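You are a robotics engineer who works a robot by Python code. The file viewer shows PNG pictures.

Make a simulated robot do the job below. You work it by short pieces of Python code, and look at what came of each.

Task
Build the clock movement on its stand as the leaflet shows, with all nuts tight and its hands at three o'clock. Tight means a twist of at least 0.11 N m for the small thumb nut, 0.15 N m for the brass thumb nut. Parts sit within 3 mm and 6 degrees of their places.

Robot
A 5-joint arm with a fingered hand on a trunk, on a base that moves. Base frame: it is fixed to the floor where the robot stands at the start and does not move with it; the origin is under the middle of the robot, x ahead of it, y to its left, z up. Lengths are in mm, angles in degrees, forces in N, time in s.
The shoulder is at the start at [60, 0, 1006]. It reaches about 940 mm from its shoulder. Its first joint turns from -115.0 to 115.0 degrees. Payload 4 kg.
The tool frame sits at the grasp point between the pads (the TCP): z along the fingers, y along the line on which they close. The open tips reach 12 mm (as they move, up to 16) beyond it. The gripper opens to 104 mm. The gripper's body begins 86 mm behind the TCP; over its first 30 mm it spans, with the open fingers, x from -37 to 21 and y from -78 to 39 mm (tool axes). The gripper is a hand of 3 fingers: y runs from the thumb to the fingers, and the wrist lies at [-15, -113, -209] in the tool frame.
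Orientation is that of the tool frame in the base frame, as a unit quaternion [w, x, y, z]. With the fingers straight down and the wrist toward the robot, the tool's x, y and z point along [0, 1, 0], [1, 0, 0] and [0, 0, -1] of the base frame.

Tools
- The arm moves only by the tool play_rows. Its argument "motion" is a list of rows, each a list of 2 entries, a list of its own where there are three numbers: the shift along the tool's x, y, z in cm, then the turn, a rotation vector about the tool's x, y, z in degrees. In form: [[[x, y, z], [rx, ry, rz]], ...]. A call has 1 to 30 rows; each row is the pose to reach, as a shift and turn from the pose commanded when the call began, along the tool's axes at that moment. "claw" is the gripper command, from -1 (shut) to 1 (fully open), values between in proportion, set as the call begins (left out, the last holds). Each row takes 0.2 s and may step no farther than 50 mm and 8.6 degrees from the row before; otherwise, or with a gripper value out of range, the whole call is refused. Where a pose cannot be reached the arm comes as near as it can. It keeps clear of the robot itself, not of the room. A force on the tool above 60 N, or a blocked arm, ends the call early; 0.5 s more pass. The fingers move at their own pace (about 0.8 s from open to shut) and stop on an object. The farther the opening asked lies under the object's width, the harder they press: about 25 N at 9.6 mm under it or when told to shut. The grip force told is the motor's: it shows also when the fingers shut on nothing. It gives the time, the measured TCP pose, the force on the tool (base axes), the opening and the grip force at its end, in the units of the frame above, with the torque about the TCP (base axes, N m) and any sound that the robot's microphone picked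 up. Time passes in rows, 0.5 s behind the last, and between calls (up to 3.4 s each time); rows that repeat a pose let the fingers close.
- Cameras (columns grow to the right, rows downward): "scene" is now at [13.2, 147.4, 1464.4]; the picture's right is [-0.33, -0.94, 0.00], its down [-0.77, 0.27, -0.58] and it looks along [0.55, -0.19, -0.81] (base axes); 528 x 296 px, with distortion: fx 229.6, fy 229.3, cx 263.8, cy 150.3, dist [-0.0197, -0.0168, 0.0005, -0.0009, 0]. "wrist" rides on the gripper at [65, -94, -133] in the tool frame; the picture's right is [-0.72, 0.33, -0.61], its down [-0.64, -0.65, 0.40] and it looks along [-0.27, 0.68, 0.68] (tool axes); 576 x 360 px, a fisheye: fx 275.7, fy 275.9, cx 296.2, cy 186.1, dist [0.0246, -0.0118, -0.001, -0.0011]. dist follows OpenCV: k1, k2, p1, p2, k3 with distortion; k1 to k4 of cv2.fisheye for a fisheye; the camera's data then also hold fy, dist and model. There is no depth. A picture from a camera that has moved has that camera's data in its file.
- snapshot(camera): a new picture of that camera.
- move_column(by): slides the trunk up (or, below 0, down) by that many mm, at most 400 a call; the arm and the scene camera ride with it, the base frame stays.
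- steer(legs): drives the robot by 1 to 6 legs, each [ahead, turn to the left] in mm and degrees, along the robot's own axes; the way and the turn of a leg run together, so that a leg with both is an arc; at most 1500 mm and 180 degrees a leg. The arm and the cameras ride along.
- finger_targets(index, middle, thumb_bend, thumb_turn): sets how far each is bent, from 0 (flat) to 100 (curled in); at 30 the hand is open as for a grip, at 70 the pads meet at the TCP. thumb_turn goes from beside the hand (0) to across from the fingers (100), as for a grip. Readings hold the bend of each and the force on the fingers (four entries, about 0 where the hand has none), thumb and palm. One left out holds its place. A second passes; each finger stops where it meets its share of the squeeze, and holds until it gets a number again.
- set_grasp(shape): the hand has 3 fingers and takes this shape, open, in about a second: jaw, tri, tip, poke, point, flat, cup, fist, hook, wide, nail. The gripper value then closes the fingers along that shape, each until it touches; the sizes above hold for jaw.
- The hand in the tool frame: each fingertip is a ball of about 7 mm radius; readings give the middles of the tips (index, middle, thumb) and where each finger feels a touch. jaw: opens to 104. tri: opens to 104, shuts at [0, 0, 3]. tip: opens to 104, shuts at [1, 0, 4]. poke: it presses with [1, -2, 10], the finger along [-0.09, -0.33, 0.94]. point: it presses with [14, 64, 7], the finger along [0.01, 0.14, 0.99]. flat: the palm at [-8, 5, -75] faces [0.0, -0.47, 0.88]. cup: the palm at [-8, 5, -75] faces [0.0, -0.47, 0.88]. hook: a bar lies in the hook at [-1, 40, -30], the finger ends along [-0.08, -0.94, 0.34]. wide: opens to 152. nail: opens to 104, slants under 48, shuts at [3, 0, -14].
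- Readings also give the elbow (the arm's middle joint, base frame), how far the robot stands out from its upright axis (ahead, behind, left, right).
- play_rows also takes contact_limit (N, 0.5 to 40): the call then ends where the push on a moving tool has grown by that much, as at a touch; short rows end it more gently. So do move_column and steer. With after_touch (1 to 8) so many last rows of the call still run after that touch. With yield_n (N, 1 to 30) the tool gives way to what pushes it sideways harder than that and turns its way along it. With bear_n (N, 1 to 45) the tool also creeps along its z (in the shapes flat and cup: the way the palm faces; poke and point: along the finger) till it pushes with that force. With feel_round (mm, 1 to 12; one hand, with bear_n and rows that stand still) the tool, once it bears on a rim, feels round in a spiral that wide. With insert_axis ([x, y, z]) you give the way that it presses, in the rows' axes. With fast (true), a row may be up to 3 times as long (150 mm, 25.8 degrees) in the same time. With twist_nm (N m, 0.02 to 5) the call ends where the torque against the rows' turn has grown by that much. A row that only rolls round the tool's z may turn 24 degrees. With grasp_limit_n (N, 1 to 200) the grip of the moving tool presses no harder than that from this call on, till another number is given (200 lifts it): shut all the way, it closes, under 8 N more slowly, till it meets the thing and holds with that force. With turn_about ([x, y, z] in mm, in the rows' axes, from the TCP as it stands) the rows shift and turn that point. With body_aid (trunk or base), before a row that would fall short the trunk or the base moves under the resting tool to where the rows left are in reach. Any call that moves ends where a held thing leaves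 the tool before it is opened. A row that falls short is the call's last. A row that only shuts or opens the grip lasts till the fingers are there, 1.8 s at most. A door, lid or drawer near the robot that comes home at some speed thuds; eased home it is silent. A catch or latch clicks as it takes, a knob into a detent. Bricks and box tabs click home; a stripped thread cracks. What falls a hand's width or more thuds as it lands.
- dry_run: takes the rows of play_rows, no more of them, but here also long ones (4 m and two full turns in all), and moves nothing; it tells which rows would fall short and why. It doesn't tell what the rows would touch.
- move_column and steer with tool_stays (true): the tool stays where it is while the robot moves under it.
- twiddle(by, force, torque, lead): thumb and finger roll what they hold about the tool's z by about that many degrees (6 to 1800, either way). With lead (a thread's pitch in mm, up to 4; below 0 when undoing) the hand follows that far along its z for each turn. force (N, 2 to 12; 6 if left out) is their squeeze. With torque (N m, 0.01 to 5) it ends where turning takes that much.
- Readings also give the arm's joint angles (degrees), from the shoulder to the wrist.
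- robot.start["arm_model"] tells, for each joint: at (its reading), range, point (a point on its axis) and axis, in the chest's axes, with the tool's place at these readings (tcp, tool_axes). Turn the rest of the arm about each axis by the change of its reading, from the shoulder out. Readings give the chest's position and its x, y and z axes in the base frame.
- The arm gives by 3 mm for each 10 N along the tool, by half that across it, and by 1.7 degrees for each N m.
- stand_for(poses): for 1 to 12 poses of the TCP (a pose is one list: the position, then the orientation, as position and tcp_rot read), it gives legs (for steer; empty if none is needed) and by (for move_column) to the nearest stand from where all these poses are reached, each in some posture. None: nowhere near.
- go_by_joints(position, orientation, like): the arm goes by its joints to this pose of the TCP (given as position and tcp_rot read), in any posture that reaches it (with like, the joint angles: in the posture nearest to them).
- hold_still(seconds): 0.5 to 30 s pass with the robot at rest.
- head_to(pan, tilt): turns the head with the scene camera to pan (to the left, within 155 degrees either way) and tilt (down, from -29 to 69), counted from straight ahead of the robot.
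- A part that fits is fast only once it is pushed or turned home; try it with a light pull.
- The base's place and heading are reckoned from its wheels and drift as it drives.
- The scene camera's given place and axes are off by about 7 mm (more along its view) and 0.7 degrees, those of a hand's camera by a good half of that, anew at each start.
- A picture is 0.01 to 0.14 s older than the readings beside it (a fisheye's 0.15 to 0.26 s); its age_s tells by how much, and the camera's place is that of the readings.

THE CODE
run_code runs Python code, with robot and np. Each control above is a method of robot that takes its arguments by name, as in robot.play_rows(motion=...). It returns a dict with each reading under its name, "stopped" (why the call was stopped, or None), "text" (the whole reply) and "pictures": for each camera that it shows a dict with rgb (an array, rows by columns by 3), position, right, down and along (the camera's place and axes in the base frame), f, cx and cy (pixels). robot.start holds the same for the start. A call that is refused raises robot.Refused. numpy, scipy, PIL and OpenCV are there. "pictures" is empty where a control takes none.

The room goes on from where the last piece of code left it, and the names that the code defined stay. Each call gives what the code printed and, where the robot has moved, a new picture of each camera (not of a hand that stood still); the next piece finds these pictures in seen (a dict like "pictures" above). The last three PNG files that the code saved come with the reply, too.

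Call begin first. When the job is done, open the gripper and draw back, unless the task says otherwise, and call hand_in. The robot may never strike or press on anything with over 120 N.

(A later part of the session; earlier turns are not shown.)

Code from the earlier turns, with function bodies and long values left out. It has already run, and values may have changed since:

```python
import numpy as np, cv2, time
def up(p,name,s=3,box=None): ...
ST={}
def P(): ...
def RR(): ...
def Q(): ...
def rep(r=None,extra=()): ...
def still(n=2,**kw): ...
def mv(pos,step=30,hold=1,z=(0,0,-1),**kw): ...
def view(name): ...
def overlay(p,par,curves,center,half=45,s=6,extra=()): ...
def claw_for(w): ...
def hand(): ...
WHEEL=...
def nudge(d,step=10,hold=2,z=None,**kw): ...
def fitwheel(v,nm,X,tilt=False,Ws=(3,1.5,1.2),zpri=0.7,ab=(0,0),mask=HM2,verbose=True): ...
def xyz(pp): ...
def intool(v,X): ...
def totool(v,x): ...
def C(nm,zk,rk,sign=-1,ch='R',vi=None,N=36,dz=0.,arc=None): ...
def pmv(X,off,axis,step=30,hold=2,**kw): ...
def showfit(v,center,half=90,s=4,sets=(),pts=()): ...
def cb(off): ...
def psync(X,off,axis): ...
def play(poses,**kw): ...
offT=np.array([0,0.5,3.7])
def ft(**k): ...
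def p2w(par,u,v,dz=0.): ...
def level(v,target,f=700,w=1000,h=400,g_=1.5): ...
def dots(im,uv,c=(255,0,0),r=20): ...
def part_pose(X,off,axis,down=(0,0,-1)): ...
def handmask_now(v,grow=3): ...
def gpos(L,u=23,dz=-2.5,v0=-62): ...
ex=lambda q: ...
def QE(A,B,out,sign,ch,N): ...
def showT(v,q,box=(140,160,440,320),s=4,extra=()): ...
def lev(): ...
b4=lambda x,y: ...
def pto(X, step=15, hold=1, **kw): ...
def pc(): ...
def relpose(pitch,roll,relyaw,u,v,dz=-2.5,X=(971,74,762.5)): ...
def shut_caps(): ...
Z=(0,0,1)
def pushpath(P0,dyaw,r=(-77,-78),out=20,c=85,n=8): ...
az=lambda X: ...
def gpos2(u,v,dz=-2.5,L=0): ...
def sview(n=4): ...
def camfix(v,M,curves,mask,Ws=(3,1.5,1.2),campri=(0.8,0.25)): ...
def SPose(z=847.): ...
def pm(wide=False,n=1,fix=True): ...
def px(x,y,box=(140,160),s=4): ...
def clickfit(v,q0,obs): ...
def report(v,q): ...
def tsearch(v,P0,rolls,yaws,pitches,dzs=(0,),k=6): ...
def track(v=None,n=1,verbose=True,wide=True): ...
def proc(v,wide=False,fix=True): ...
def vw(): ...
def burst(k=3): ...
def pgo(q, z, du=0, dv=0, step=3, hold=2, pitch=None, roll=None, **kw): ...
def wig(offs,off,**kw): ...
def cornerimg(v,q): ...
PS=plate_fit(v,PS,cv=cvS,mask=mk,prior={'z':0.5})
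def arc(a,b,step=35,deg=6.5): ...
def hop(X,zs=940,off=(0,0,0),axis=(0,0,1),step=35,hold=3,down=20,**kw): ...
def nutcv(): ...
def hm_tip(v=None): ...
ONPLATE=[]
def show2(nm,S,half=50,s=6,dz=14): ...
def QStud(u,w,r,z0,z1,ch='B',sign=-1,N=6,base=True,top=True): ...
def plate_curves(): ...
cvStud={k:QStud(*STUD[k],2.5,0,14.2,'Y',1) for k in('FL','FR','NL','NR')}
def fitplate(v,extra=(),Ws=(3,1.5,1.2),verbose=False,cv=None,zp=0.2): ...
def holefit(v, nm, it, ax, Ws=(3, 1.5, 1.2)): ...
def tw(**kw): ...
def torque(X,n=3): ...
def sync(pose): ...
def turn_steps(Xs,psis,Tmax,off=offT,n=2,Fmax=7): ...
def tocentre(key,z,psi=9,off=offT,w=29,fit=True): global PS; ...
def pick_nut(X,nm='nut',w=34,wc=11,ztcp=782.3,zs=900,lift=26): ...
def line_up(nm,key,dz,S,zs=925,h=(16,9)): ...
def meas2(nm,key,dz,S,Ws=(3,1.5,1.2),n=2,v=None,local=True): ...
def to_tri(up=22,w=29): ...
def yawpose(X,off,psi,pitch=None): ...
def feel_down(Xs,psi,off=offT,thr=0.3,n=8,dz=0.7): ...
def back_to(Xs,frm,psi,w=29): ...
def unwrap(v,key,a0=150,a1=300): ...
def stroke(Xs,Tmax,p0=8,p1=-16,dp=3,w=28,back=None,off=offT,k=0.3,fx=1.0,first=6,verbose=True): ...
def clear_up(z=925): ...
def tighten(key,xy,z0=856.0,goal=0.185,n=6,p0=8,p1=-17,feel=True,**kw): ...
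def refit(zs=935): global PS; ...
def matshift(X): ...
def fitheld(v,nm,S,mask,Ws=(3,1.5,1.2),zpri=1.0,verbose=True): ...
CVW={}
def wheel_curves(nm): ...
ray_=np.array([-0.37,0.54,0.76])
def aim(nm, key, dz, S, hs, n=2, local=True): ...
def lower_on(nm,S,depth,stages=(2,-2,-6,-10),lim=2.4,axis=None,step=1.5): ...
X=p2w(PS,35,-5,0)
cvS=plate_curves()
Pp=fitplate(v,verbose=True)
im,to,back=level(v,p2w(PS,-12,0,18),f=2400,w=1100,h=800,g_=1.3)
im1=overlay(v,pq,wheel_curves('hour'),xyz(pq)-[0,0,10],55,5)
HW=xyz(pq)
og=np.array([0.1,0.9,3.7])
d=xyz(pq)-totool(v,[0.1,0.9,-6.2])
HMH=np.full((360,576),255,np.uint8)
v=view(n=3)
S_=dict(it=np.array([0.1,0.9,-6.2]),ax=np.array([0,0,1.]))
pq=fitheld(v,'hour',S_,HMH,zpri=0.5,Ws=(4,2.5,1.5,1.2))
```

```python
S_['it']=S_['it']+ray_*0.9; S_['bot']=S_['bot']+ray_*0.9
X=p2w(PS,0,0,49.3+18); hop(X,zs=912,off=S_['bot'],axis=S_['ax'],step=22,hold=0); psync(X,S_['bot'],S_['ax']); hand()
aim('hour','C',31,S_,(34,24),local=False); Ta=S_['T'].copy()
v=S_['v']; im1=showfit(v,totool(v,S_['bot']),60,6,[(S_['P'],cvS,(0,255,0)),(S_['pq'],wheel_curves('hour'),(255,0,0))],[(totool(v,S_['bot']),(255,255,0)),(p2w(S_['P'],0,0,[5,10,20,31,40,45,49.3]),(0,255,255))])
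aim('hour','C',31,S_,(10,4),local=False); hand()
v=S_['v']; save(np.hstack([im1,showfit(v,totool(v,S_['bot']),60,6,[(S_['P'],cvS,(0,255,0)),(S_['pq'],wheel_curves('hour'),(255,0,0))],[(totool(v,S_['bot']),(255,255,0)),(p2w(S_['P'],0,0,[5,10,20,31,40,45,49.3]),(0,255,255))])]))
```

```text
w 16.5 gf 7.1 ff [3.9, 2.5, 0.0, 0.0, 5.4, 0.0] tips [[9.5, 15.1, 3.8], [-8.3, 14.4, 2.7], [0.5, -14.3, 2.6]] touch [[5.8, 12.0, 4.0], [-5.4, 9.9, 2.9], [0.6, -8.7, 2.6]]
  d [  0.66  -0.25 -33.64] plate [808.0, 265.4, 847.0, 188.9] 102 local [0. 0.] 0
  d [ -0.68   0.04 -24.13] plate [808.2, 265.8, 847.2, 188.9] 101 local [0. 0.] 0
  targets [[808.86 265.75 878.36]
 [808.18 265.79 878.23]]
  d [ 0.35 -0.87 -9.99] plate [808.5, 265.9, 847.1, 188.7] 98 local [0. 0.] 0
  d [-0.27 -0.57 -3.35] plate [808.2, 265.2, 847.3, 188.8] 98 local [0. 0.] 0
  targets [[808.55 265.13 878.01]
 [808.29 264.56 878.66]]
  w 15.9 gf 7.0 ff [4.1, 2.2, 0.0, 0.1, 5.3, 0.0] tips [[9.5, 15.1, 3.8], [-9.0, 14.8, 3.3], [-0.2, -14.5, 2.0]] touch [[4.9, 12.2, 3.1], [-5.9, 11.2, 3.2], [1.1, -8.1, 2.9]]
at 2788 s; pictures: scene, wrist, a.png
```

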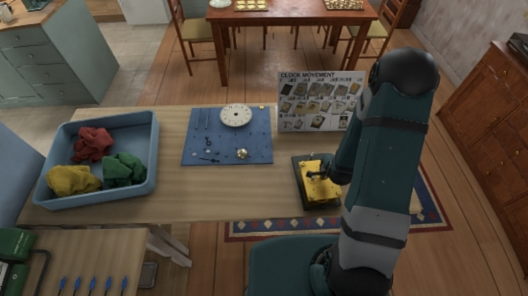

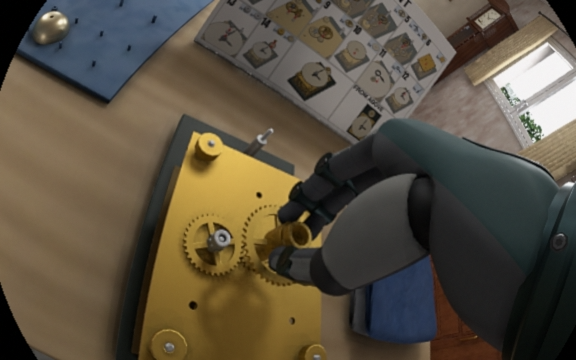

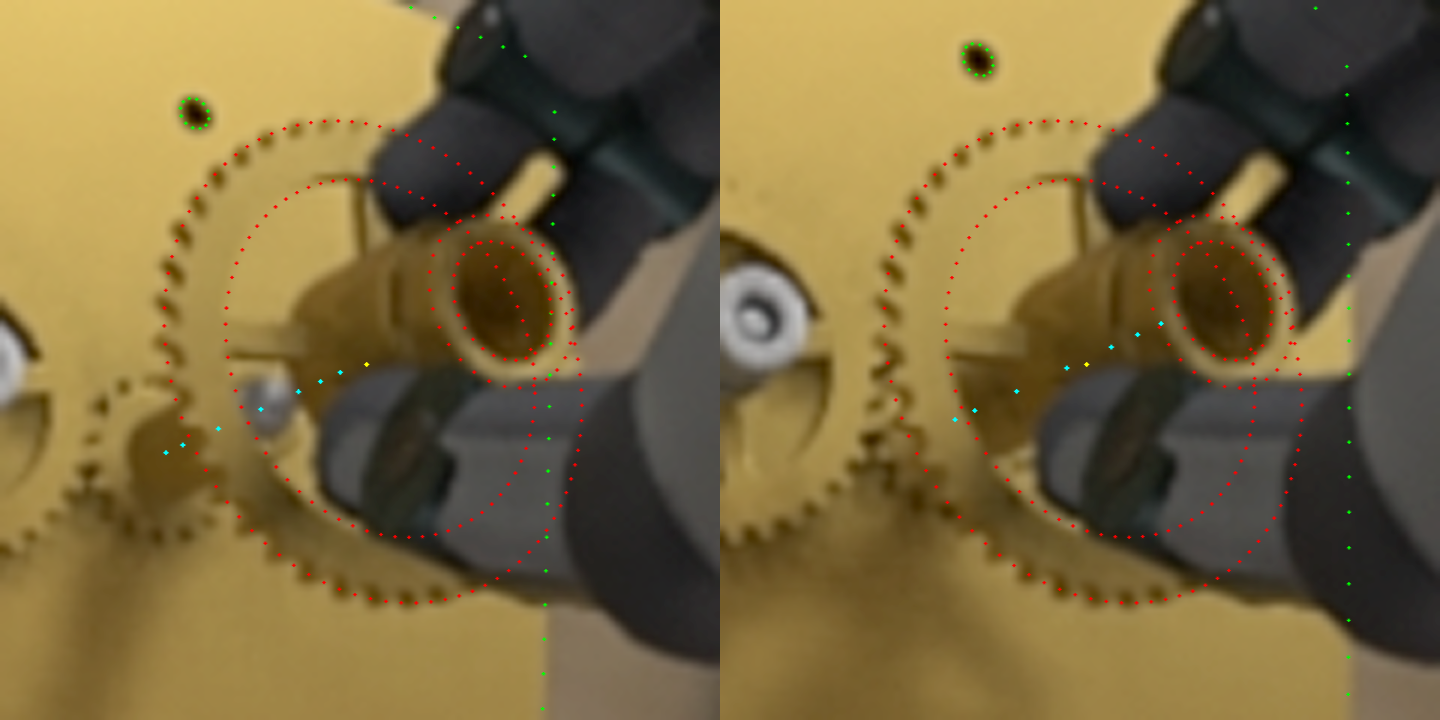

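```python
import glob, re, os
files=sorted(glob.glob('/workdir/runs/start0/lib*.py'), key=os.path.getmtime)
print([(os.path.basename(f),os.path.getsize(f)) for f in files])
def src(name):
    out=None
    for f in files:
        t=open(f).read()
        for m in re.finditer(r'^def '+name+r'\(.*?(?=^\S)', t+'\nX', re.S|re.M):
            out=(os.path.basename(f),m.group(0))
    if out: print('#',out[0]); print(out[1].rstrip())
    else: print('# none',name)
for n in 'lower_on aim meas2 show2 play mv gd sync psync pmv part_pose nudge still feel_down'.split(): src(n)
```

```text
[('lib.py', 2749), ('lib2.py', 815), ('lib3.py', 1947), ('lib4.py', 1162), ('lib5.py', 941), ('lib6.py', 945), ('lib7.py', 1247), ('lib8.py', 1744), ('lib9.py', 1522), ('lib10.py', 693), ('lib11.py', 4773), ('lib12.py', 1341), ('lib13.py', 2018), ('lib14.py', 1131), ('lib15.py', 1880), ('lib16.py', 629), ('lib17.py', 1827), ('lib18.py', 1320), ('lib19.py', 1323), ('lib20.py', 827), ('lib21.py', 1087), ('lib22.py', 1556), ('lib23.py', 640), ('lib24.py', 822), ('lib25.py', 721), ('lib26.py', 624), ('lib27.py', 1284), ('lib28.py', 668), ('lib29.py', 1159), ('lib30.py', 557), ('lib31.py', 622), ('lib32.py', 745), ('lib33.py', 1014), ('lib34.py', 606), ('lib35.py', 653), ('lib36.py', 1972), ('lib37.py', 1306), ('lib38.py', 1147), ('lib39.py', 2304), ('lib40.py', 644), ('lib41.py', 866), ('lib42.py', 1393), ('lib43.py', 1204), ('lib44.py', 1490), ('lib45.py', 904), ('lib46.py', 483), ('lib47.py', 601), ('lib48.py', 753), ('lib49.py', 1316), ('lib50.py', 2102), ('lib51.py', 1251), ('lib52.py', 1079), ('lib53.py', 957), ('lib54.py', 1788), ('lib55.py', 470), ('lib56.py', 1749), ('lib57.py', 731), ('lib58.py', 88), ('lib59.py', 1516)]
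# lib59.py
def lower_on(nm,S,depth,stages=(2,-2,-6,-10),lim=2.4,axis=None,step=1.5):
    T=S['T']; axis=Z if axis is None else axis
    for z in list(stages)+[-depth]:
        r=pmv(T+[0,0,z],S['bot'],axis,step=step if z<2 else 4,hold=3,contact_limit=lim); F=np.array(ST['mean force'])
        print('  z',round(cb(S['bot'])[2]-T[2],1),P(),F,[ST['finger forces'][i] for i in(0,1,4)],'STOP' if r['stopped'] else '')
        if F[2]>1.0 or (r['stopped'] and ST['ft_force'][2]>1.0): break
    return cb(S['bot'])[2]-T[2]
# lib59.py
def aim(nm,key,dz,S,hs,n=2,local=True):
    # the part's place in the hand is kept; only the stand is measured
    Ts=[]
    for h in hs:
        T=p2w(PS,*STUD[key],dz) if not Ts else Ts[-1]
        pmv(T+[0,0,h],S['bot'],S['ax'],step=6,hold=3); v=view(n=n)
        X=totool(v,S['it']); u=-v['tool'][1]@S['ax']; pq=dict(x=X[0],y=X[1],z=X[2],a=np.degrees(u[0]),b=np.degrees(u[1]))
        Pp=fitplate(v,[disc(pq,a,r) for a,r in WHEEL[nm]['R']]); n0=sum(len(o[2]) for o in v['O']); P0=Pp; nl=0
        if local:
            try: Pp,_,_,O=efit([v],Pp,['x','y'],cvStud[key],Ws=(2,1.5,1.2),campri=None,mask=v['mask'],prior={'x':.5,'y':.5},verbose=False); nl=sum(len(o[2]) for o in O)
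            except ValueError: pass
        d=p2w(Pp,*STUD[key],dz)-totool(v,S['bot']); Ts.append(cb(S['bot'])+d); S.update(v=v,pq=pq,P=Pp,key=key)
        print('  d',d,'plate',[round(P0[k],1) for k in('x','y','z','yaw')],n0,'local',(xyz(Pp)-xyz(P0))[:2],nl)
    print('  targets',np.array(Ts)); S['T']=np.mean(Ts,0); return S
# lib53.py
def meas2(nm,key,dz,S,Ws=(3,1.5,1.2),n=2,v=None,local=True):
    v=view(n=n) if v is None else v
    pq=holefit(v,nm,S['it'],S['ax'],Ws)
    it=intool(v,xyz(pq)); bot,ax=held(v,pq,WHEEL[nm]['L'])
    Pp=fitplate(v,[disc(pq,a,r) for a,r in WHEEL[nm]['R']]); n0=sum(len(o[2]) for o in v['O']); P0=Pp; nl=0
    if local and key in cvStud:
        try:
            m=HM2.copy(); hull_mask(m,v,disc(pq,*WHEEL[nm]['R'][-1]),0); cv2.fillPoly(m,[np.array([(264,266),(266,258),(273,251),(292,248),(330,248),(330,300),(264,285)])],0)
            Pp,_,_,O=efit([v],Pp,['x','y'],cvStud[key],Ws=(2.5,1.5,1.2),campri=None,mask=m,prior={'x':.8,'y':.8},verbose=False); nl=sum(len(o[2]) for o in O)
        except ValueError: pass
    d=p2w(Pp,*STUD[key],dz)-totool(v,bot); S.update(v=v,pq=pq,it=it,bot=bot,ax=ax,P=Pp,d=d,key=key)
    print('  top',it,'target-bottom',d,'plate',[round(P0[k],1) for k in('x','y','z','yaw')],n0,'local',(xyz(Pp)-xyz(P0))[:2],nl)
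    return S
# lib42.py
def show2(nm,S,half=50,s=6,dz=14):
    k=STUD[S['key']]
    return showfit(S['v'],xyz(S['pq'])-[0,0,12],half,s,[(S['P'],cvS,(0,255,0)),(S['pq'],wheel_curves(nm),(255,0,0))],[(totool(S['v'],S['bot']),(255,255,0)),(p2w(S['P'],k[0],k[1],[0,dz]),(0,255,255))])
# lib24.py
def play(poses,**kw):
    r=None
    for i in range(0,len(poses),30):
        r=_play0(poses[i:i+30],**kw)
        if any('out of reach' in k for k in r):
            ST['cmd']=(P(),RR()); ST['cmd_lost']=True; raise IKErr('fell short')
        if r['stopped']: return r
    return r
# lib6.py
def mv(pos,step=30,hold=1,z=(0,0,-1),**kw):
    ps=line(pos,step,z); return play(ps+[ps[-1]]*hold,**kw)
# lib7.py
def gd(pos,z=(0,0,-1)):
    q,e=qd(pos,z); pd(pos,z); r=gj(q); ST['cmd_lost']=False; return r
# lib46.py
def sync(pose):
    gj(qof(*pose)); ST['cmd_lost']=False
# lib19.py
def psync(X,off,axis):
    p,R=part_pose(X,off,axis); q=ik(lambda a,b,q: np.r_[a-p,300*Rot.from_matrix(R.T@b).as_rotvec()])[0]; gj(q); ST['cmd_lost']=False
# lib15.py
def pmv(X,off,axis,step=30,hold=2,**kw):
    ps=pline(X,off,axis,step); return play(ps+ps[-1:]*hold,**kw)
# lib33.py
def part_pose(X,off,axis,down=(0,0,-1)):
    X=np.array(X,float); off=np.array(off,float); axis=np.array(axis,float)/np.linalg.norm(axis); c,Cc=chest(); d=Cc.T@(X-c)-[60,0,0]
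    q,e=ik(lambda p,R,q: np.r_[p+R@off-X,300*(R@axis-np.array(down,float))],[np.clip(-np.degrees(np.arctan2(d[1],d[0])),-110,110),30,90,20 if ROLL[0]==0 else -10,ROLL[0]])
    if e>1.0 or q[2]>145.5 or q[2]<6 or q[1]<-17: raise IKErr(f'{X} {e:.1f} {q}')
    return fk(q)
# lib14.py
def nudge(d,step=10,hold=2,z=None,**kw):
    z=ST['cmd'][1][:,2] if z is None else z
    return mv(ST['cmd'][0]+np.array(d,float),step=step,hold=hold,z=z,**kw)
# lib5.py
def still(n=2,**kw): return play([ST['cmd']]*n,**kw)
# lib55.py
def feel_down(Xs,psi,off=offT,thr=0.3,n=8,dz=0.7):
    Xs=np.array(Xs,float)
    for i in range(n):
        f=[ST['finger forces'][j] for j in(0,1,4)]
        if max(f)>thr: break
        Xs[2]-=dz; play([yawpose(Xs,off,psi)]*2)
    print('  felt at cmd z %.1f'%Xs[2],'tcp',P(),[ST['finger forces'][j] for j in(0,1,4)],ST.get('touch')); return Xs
at 2788 s; pictures: none, as the robot has not moved
```

```python
z=lower_on('hour',S_,27,stages=(1,-2,-6,-11,-15,-20,-24),axis=S_['ax'],step=2)
print(z)
v=view(n=1); save(up(v['rgb'],2),'w.png') if False else None
```

```text
z 1.0 [811.5 264.9 897.6] [ 0.36 -0.15 -0.39] [4.2, 2.2, 5.3] 
  extra: {'stopped in row 4': "the force on the tool changed by as much as was asked; the commanded pose now lies on the row's line, as far a"}
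  z -2.0 [810.2 263.2 894.7] [ 0.14 -0.07  2.19] [4.2, 2.4, 5.6] STOP
-2.0000000000001137
at 2791 s; pictures: scene, wrist
```

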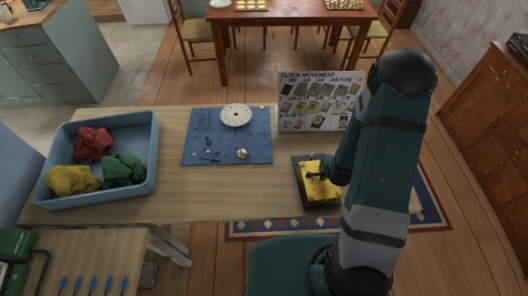

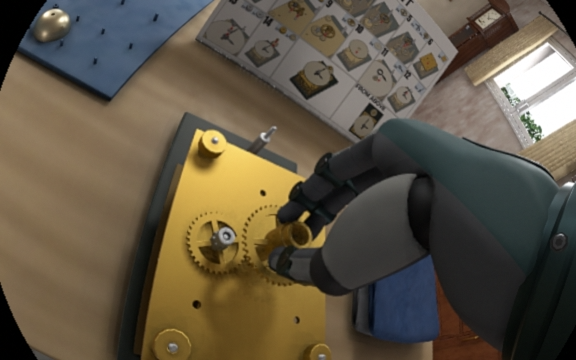

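```python
for n in 'view up gain save showfit holefit cb intool totool'.split(): src(n)
v=view(n=3)
im=v['rgb'][180:300,200:360]
save(up(gain(im,1.5),8),'w.png')
print(P(),ST['cmd'][0])
```

```text
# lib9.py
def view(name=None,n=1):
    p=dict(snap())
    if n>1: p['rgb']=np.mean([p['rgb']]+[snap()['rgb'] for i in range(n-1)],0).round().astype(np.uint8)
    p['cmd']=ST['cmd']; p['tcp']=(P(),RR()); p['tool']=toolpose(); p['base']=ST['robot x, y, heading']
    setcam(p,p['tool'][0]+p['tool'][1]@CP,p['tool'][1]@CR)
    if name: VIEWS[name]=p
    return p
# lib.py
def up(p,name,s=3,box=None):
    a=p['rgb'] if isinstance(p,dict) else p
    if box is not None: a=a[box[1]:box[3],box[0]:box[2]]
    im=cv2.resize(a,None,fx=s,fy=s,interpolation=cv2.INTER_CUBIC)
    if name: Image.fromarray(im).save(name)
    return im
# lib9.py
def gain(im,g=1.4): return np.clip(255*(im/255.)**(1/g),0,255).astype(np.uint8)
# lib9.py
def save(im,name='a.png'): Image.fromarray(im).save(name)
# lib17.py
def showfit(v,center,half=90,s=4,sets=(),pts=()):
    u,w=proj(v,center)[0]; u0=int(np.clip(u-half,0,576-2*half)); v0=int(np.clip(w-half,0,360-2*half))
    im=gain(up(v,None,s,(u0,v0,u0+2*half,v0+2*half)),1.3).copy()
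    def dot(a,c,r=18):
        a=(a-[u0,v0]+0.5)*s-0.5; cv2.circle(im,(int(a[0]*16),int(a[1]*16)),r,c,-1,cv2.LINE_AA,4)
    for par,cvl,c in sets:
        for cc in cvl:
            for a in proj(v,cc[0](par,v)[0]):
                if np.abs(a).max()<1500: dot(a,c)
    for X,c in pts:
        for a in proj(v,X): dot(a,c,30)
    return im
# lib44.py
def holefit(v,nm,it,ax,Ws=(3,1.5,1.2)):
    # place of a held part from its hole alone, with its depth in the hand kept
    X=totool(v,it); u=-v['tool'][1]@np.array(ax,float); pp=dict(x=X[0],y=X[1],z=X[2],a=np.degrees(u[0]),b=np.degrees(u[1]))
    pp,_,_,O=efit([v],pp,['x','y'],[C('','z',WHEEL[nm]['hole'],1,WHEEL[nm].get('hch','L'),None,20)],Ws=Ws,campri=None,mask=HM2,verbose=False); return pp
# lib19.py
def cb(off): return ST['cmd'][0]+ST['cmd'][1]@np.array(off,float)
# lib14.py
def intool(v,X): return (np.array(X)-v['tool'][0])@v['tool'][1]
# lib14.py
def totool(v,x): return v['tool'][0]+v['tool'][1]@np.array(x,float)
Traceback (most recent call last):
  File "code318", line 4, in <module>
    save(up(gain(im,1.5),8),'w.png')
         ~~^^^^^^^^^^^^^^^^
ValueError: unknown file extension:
at 2791 s; pictures: none, as the robot has not moved
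```

```python
save(gain(up(v,None,8,(200,180,360,300)),1.5),'w.png')
print(P(),ST['cmd'][0])
```

```text
[810.2 263.2 894.7] [810.21 264.47 894.75]
at 2791 s; pictures: w.png
```

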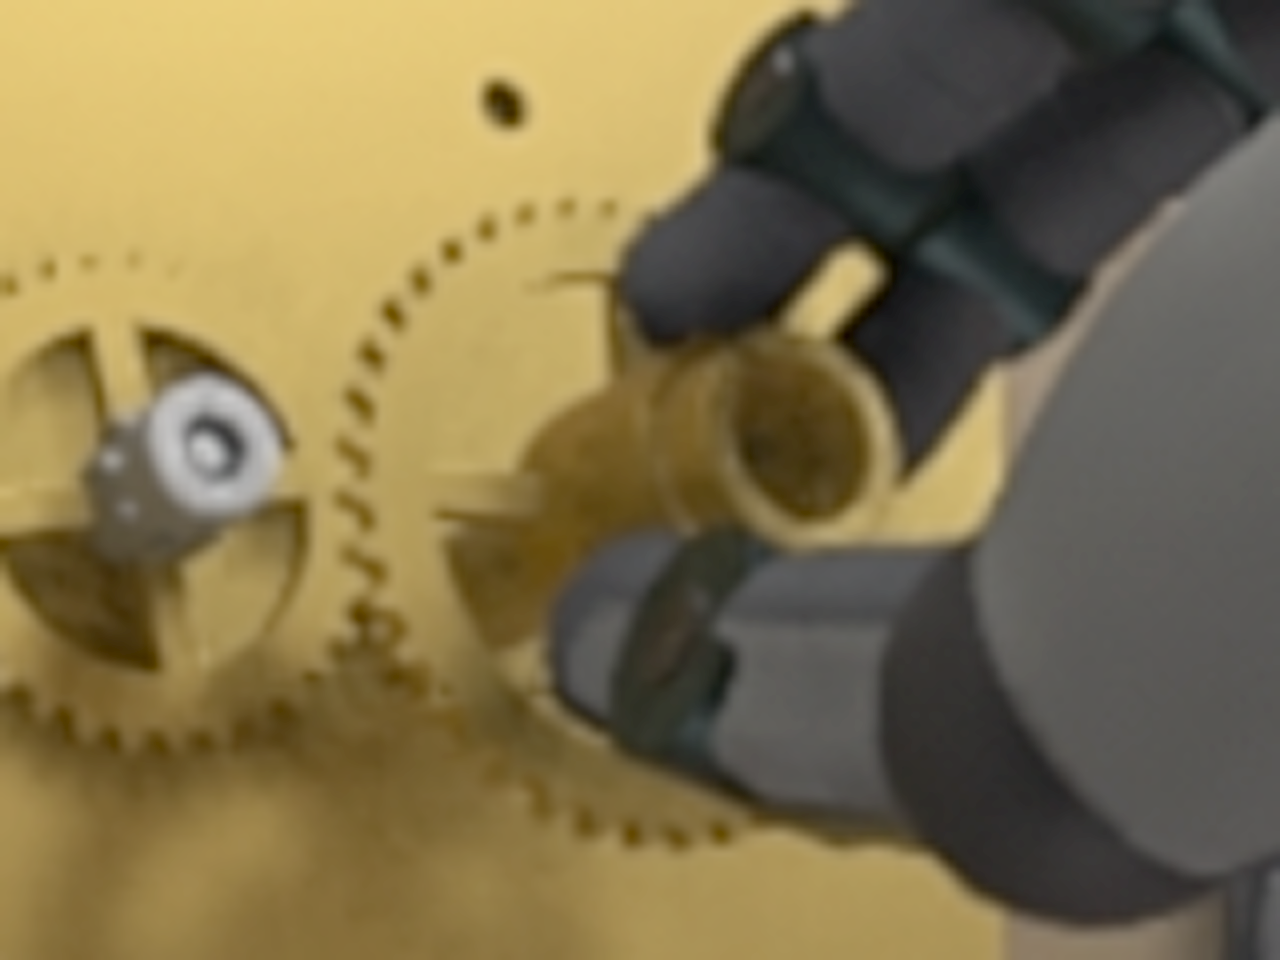

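```python
def circle_in(S,z,radii=(0.5,0.9,1.3,1.7),n=10,thr=1.0):
    T=S['T']
    for r_ in radii:
        ps=[part_pose(T+[r_*np.cos(a),r_*np.sin(a),z],S['bot'],S['ax']) for a in np.linspace(0,2*np.pi,n+1)]
        play(ps+ps[-1:]*3); F=np.array(ST['mean force'])
        print('  r',r_,P(),F,[ST['finger forces'][i] for i in(0,1,4)])
        if F[2]<thr: return True
    return False
ok=circle_in(S_,-2.3)
print(ok)
```

```text
r 0.5 [810.1 263.  894.9] [-0.14  0.2   0.06] [4.1, 2.3, 5.5]
True
at 2794 s; pictures: scene, wrist
```

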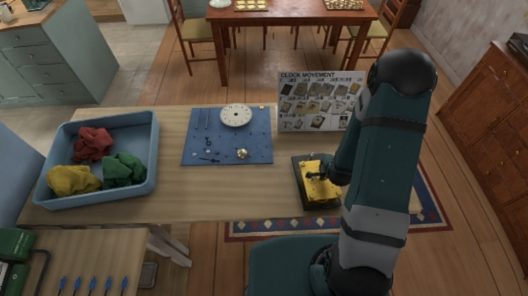

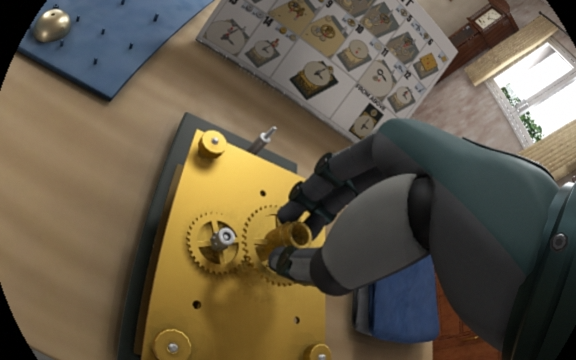

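```python
z=lower_on('hour',S_,28,stages=(-4,-7,-11,-15,-20,-24),axis=S_['ax'],step=2)
print(z)
v=view(n=2);save(gain(up(v,None,8,(200,180,360,300)),1.5),'w.png')
```

```text
extra: {'stopped in row 3': "the force on the tool changed by as much as was asked; the commanded pose now lies on the row's line, as far a"}
  z -2.6 [810.2 262.8 894.3] [-0.43  0.35  2.04] [4.2, 2.4, 5.5] STOP
-2.5761952739931075
at 2795 s; pictures: scene, wrist, w.png
```

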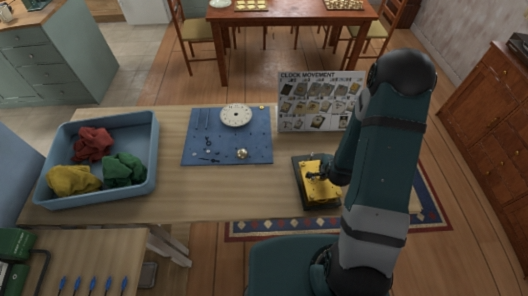

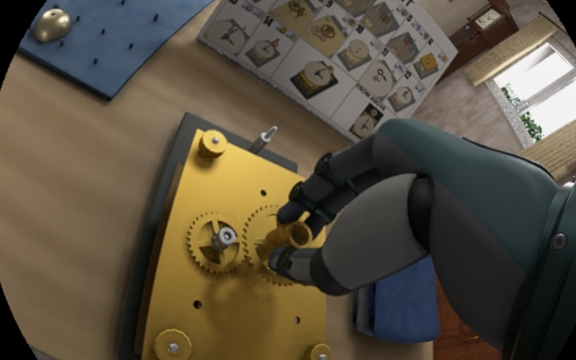

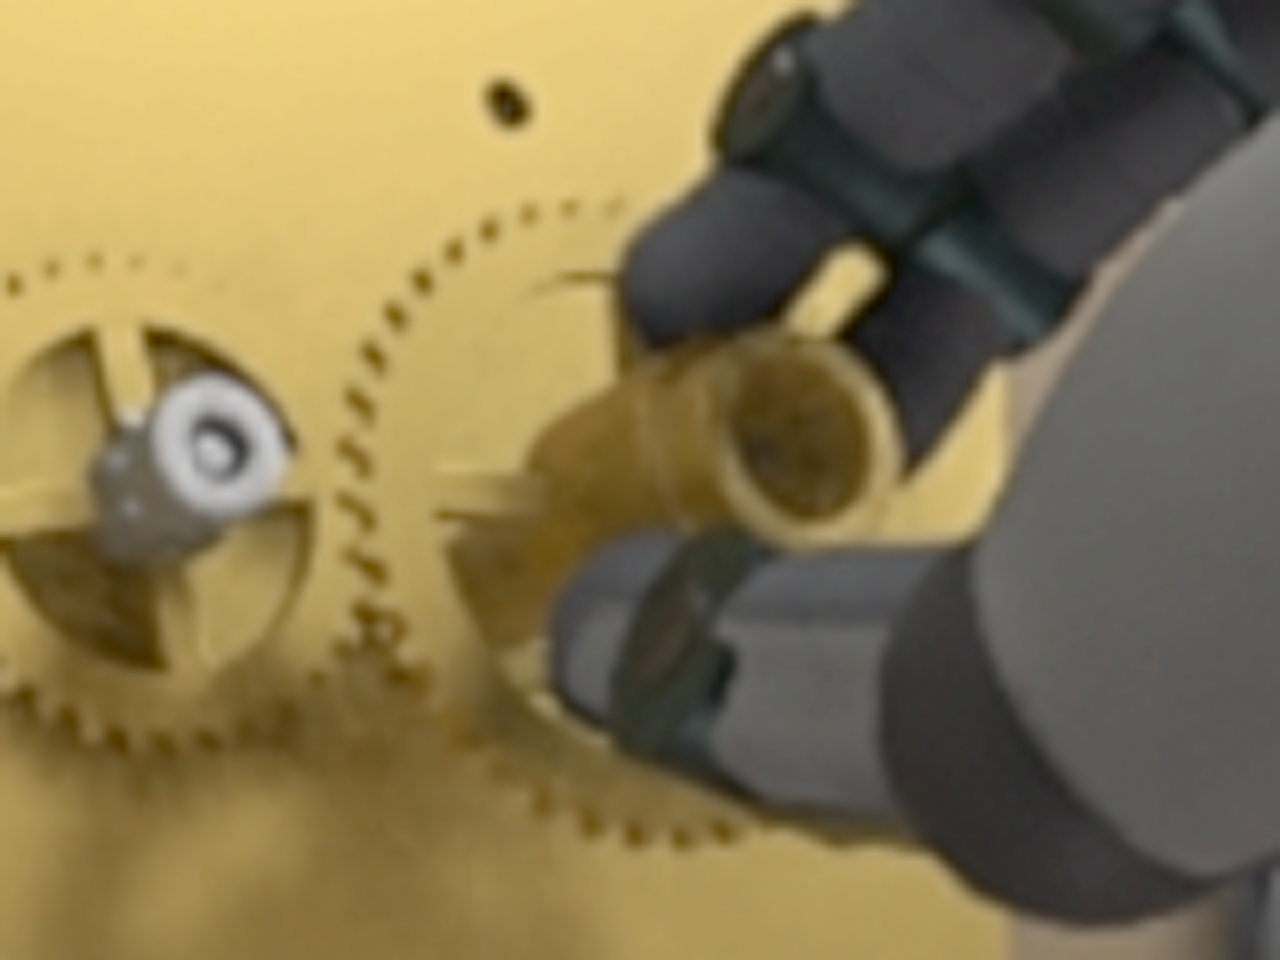

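```python
def probe_in(S,c=(0,0),sp=0.55,N=19,zu=-0.3,zd=-3.6,lim=1.8,start=0):
    T=S['T']
    pts=[(sp*(i+0.5*(j%2)),sp*0.866*j) for i in range(-5,6) for j in range(-5,6)]
    pts.sort(key=lambda p:(round(np.hypot(*p),2),np.arctan2(p[1],p[0])))
    last=cb(S['bot'])
    for k,p in list(enumerate(pts))[start:N]:
        d=np.array([c[0]+p[0],c[1]+p[1],0])
        play([part_pose([last[0],last[1],T[2]+zu],S['bot'],S['ax'])]+[part_pose(T+d+[0,0,zu],S['bot'],S['ax'])]*3)
        r=pmv(T+d+[0,0,zd],S['bot'],S['ax'],step=0.7,hold=3,contact_limit=lim); F=np.array(ST['mean force']); last=cb(S['bot'])
        print(' ',k,d[:2],'z',round(last[2]-T[2],1),F,'STOP' if r['stopped'] else '')
        if not r['stopped'] and F[2]<1.0: S['T']=T+d; return True
    return False
print(probe_in(S_,c=(0.4,0.3),N=7))
v=view(n=2);save(gain(up(v,None,8,(200,180,360,300)),1.5),'w.png')
```

```text
extra: {'stopped in row 5': "the force on the tool changed by as much as was asked; the commanded pose now lies on the row's line, as far a"}
  0 [0.4 0.3] z -0.3 [-0.4  -0.12 -0.59] STOP
  extra: {'stopped in row 3': "the force on the tool changed by as much as was asked; the commanded pose now lies on the row's line, as far a"}
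  1 [ 0.12 -0.18] z -0.3 [0.13 0.16 0.47] STOP
  extra: {'stopped in row 3': "the force on the tool changed by as much as was asked; the commanded pose now lies on the row's line, as far a"}
  2 [ 0.68 -0.18] z -0.5 [ 0.   -0.01  0.52] STOP
  extra: {'stopped in row 4': "the force on the tool changed by as much as was asked; the commanded pose now lies on the row's line, as far a"}
  3 [0.95 0.3 ] z -0.5 [-0.04  0.33  0.45] STOP
  extra: {'stopped in row 3': "the force on the tool changed by as much as was asked; the commanded pose now lies on the row's line, as far a"}
  4 [0.68 0.78] z -0.5 [-0.1  -0.42  0.86] STOP
  extra: {'stopped in row 2': "the force on the tool changed by as much as was asked; the commanded pose now lies on the row's line, as far a"}
  5 [0.12 0.78] z -2.3 [0.06 0.26 0.67] STOP
  6 [-0.15  0.3 ] z -3.6 [ 0.45  0.25 -0.42] 
True
at 2810 s; pictures: scene, wrist, w.png
```

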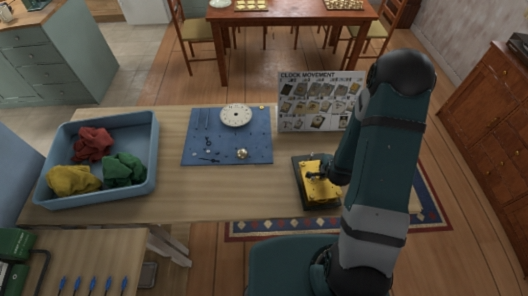

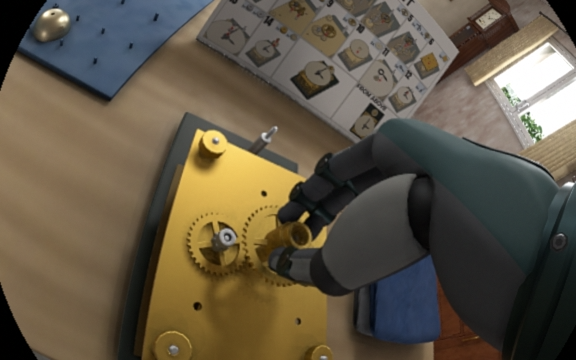

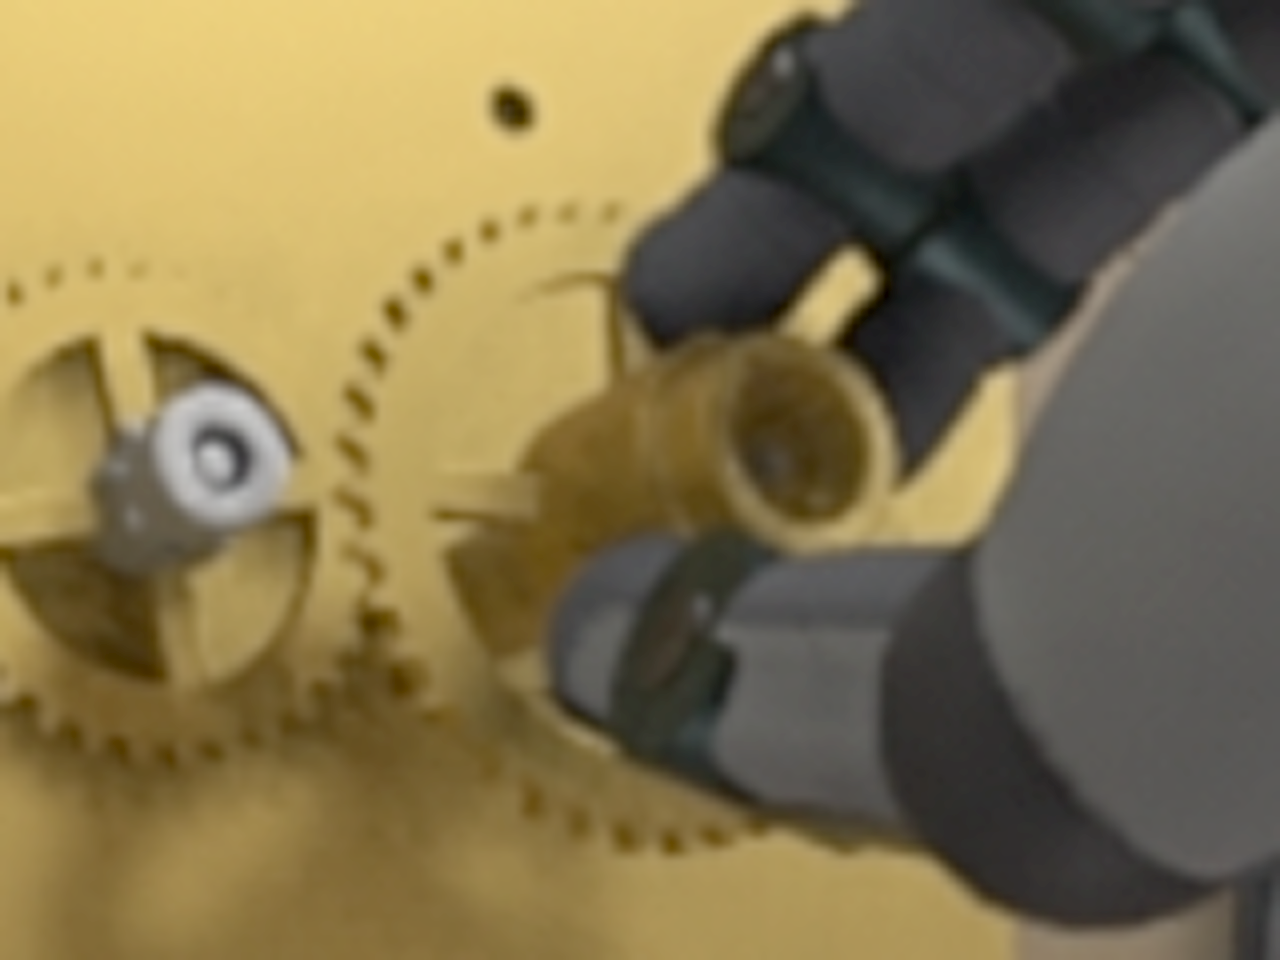

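```python
z=lower_on('hour',S_,28,stages=(-6,-9,-12,-15,-20,-24),axis=S_['ax'],step=1.5)
print(z)
v=view(n=2);save(gain(up(v,None,8,(200,180,360,300)),1.5),'w.png')
```

```text
z -6.0 [808.1 264.6 891.1] [-0.22  0.13 -0.22] [3.5, 3.1, 5.1] 
  z -9.0 [809.3 264.1 887.8] [ 0.02 -0.53 -0.68] [3.4, 3.1, 5.1] 
  z -12.0 [809.4 264.5 884.6] [-0.47  0.14 -0.54] [3.5, 3.5, 5.1] 
  z -15.0 [808.6 263.2 883.4] [ 0.33  0.12 -0.86] [3.3, 3.5, 5.4] 
  z -20.0 [809.8 263.3 877. ] [-0.28 -0.09 -0.5 ] [3.4, 3.5, 5.4] 
  z -24.0 [810.4 265.8 872.8] [ 0.27  0.3  -0.84] [3.3, 3.4, 5.2] 
  z -28.0 [810.4 264.  868.5] [-0.17  0.21  0.49] [3.3, 3.6, 5.4] 
-28.00000000001262
at 2819 s; pictures: scene, wrist, w.png
```

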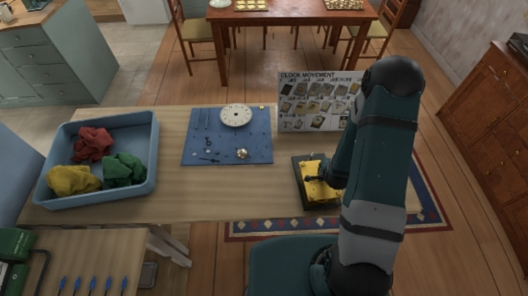

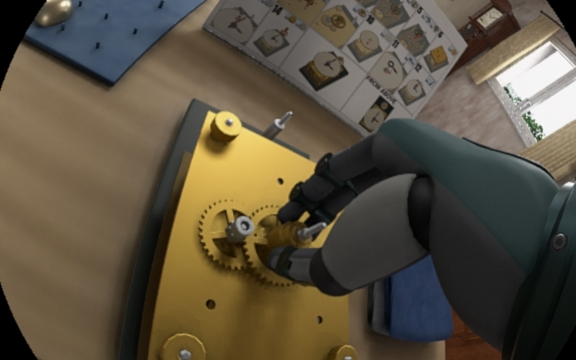

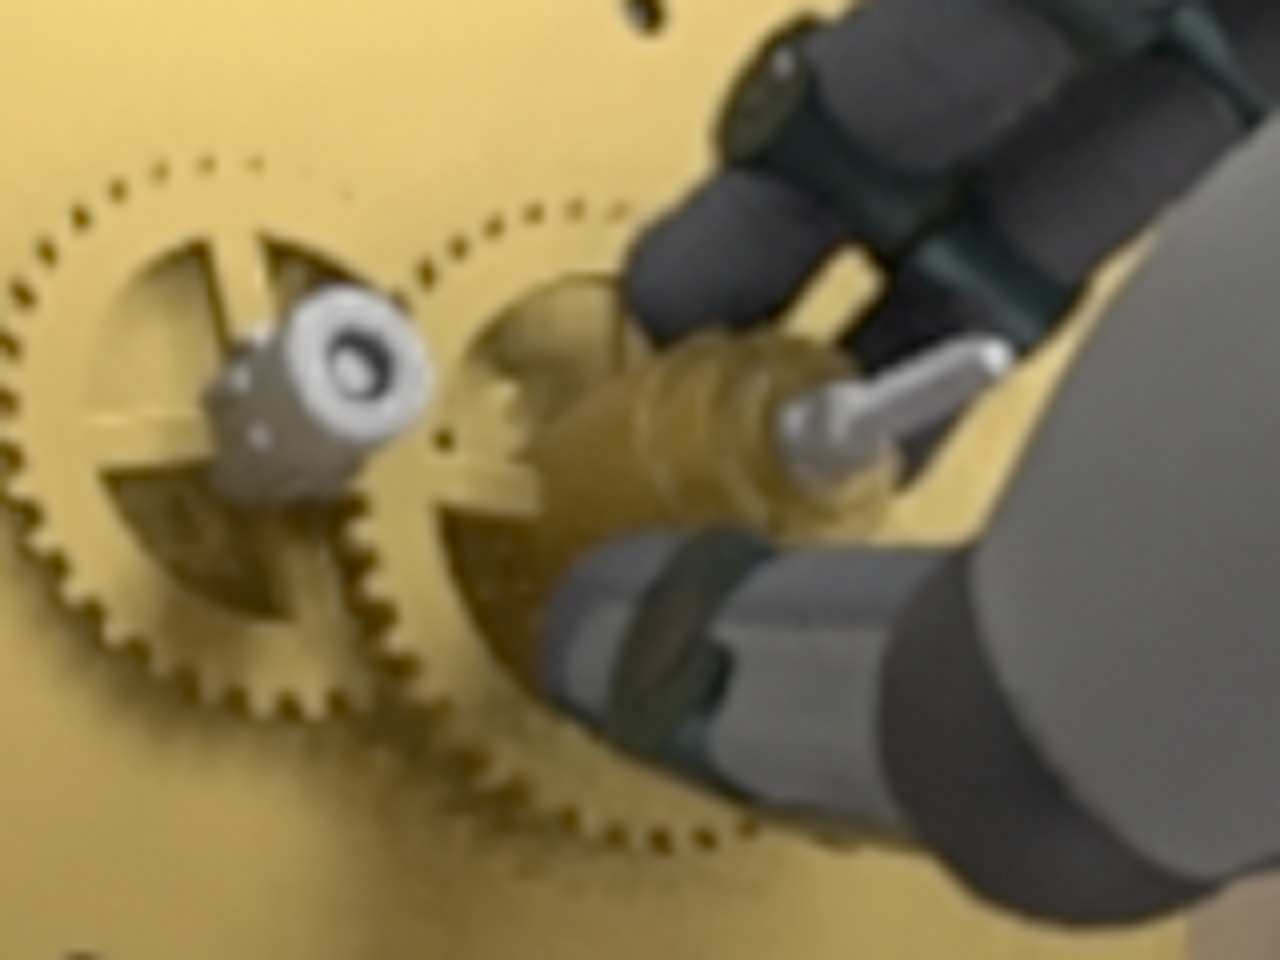

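```python
z=lower_on('hour',S_,31,stages=(),axis=S_['ax'],step=0.7,lim=3); print(z)
pmv(cb(S_['bot'])+[0,0,0.5],S_['bot'],S_['ax'],hold=2)
still(3,claw=claw_for(30)); print(ST['opening'] if 'opening' in ST else '', [k for k in ST.keys()])
nudge([0,0,45],step=8,contact_limit=5)
v=view(n=2);save(gain(up(v,None,6,(150,180,330,330)),1.5),'w.png')
```

```text
extra: {'stopped in row 6': "the force on the tool changed by as much as was asked; the commanded pose now lies on the row's line, as far a"}
  z -28.6 [810.4 264.3 868.2] [-0.17  0.21  0.49] [3.4, 3.5, 5.4] STOP
-28.550714428607535
 ['stopped', 'text', 'clock', 'position', 'tcp_rot', 'ft_force', 'moment', 'grip_width', 'grip_force', 'shape', 'bend', 'finger forces', 'fingertips', 'joint angles', 'elbow', 'trunk travel left (down, up)', 'robot x, y, heading', 'stands out', 'chest position', 'chest axes', 'head pan, tilt', 'mean force', "joints allow a turn about the tool's z of", 'cmd', 'out of reach, approached as far as the arm can', 'cmd_lost', 'stopped in row 11', 'stopped in row 2', 'stopped in row 21', 'stopped in row 30', 'stopped in row 5', 'stopped in row 10', 'stopped in row 7', 'stopped in row 12', 'stopped in row 6', 'stopped in row 13', 'stopped in row 3', 'stopped in row 1', 'stopped in row 8', 'stopped in row 4', 'fingers rolled', 'strokes']
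at 2825 s; pictures: scene, wrist, w.png
```

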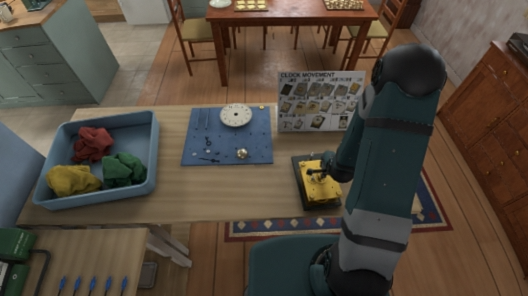

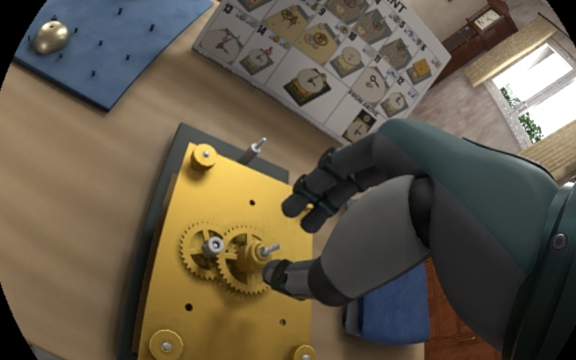

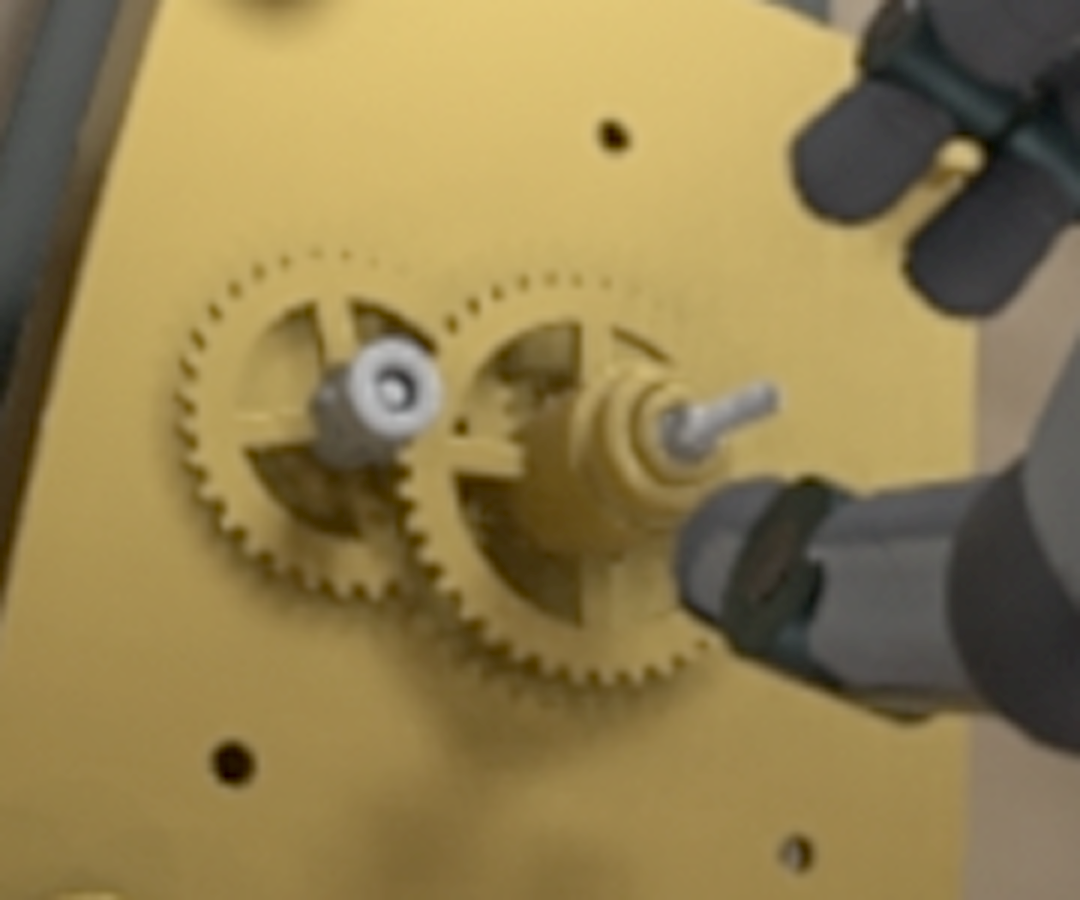

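```python
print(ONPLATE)
for n in 'shape ft hand clear_up q180 m180 state180 fitplate drive goto base_for col hop refit'.split(): src(n)
nudge([0,0,70],step=20)
for b in (20,10,0):
    ft(index=b,middle=b,thumb_bend=b,thumb_turn=100)
    tp=(np.array(ST['fingertips'])-P())@RR()
    print(b,ST['bend'],tp, np.linalg.norm((tp[0]+tp[1])/2-tp[2]))
```

```text
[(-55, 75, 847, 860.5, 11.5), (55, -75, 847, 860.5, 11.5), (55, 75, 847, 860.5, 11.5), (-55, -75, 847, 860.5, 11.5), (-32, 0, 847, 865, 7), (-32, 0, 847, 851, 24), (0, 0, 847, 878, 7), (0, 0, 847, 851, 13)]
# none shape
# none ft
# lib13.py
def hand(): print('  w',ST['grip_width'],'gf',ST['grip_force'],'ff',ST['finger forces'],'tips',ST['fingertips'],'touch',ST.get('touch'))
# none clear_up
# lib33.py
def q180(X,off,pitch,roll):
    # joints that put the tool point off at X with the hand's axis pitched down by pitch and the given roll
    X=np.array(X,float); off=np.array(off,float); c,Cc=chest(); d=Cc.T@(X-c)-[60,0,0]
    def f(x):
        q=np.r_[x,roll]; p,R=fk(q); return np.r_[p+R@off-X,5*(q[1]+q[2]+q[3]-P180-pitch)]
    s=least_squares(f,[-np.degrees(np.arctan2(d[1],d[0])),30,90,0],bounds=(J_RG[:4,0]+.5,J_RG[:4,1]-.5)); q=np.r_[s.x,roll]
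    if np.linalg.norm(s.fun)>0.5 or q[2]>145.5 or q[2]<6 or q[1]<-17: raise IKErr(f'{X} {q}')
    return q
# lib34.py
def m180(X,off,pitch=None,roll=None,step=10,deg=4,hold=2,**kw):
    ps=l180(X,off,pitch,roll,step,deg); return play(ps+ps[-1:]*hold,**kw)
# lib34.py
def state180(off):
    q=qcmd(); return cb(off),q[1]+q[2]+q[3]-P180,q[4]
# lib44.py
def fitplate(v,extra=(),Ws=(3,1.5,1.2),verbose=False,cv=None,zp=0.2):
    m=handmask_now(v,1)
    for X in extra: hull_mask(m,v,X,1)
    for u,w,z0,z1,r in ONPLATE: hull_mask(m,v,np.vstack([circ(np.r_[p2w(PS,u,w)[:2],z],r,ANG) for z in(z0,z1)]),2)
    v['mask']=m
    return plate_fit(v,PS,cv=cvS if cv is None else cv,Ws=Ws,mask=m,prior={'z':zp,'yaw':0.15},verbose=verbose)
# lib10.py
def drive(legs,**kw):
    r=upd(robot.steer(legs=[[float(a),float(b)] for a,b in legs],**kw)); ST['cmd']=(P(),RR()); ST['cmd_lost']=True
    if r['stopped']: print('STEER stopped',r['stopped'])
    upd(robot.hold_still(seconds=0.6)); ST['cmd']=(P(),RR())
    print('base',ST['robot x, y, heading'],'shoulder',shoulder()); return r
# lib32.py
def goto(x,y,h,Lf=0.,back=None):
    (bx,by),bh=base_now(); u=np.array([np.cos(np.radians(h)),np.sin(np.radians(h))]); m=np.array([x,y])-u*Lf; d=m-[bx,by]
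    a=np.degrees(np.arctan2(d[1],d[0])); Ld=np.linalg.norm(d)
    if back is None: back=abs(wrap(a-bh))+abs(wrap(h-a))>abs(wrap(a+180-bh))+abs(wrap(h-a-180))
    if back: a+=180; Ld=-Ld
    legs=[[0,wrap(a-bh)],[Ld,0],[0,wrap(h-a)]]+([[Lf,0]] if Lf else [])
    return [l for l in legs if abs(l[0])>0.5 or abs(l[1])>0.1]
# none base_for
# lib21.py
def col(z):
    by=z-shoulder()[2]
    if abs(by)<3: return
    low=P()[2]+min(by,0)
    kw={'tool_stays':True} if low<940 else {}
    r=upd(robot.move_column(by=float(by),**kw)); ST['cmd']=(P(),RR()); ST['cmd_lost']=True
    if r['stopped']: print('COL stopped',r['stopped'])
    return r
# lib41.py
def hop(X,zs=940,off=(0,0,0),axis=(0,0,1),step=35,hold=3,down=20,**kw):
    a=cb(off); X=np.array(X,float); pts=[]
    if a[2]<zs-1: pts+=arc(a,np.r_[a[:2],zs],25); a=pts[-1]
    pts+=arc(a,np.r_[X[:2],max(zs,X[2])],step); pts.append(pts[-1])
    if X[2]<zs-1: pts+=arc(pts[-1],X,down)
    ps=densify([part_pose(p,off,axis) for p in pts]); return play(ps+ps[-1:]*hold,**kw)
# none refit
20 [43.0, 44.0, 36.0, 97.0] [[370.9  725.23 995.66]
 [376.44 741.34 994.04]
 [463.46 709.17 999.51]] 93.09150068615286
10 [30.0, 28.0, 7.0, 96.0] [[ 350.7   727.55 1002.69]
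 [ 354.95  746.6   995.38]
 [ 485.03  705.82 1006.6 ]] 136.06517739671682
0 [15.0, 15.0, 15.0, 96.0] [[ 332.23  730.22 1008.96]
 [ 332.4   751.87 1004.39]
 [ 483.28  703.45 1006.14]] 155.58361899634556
at 2830 s; pictures: scene, wrist
```

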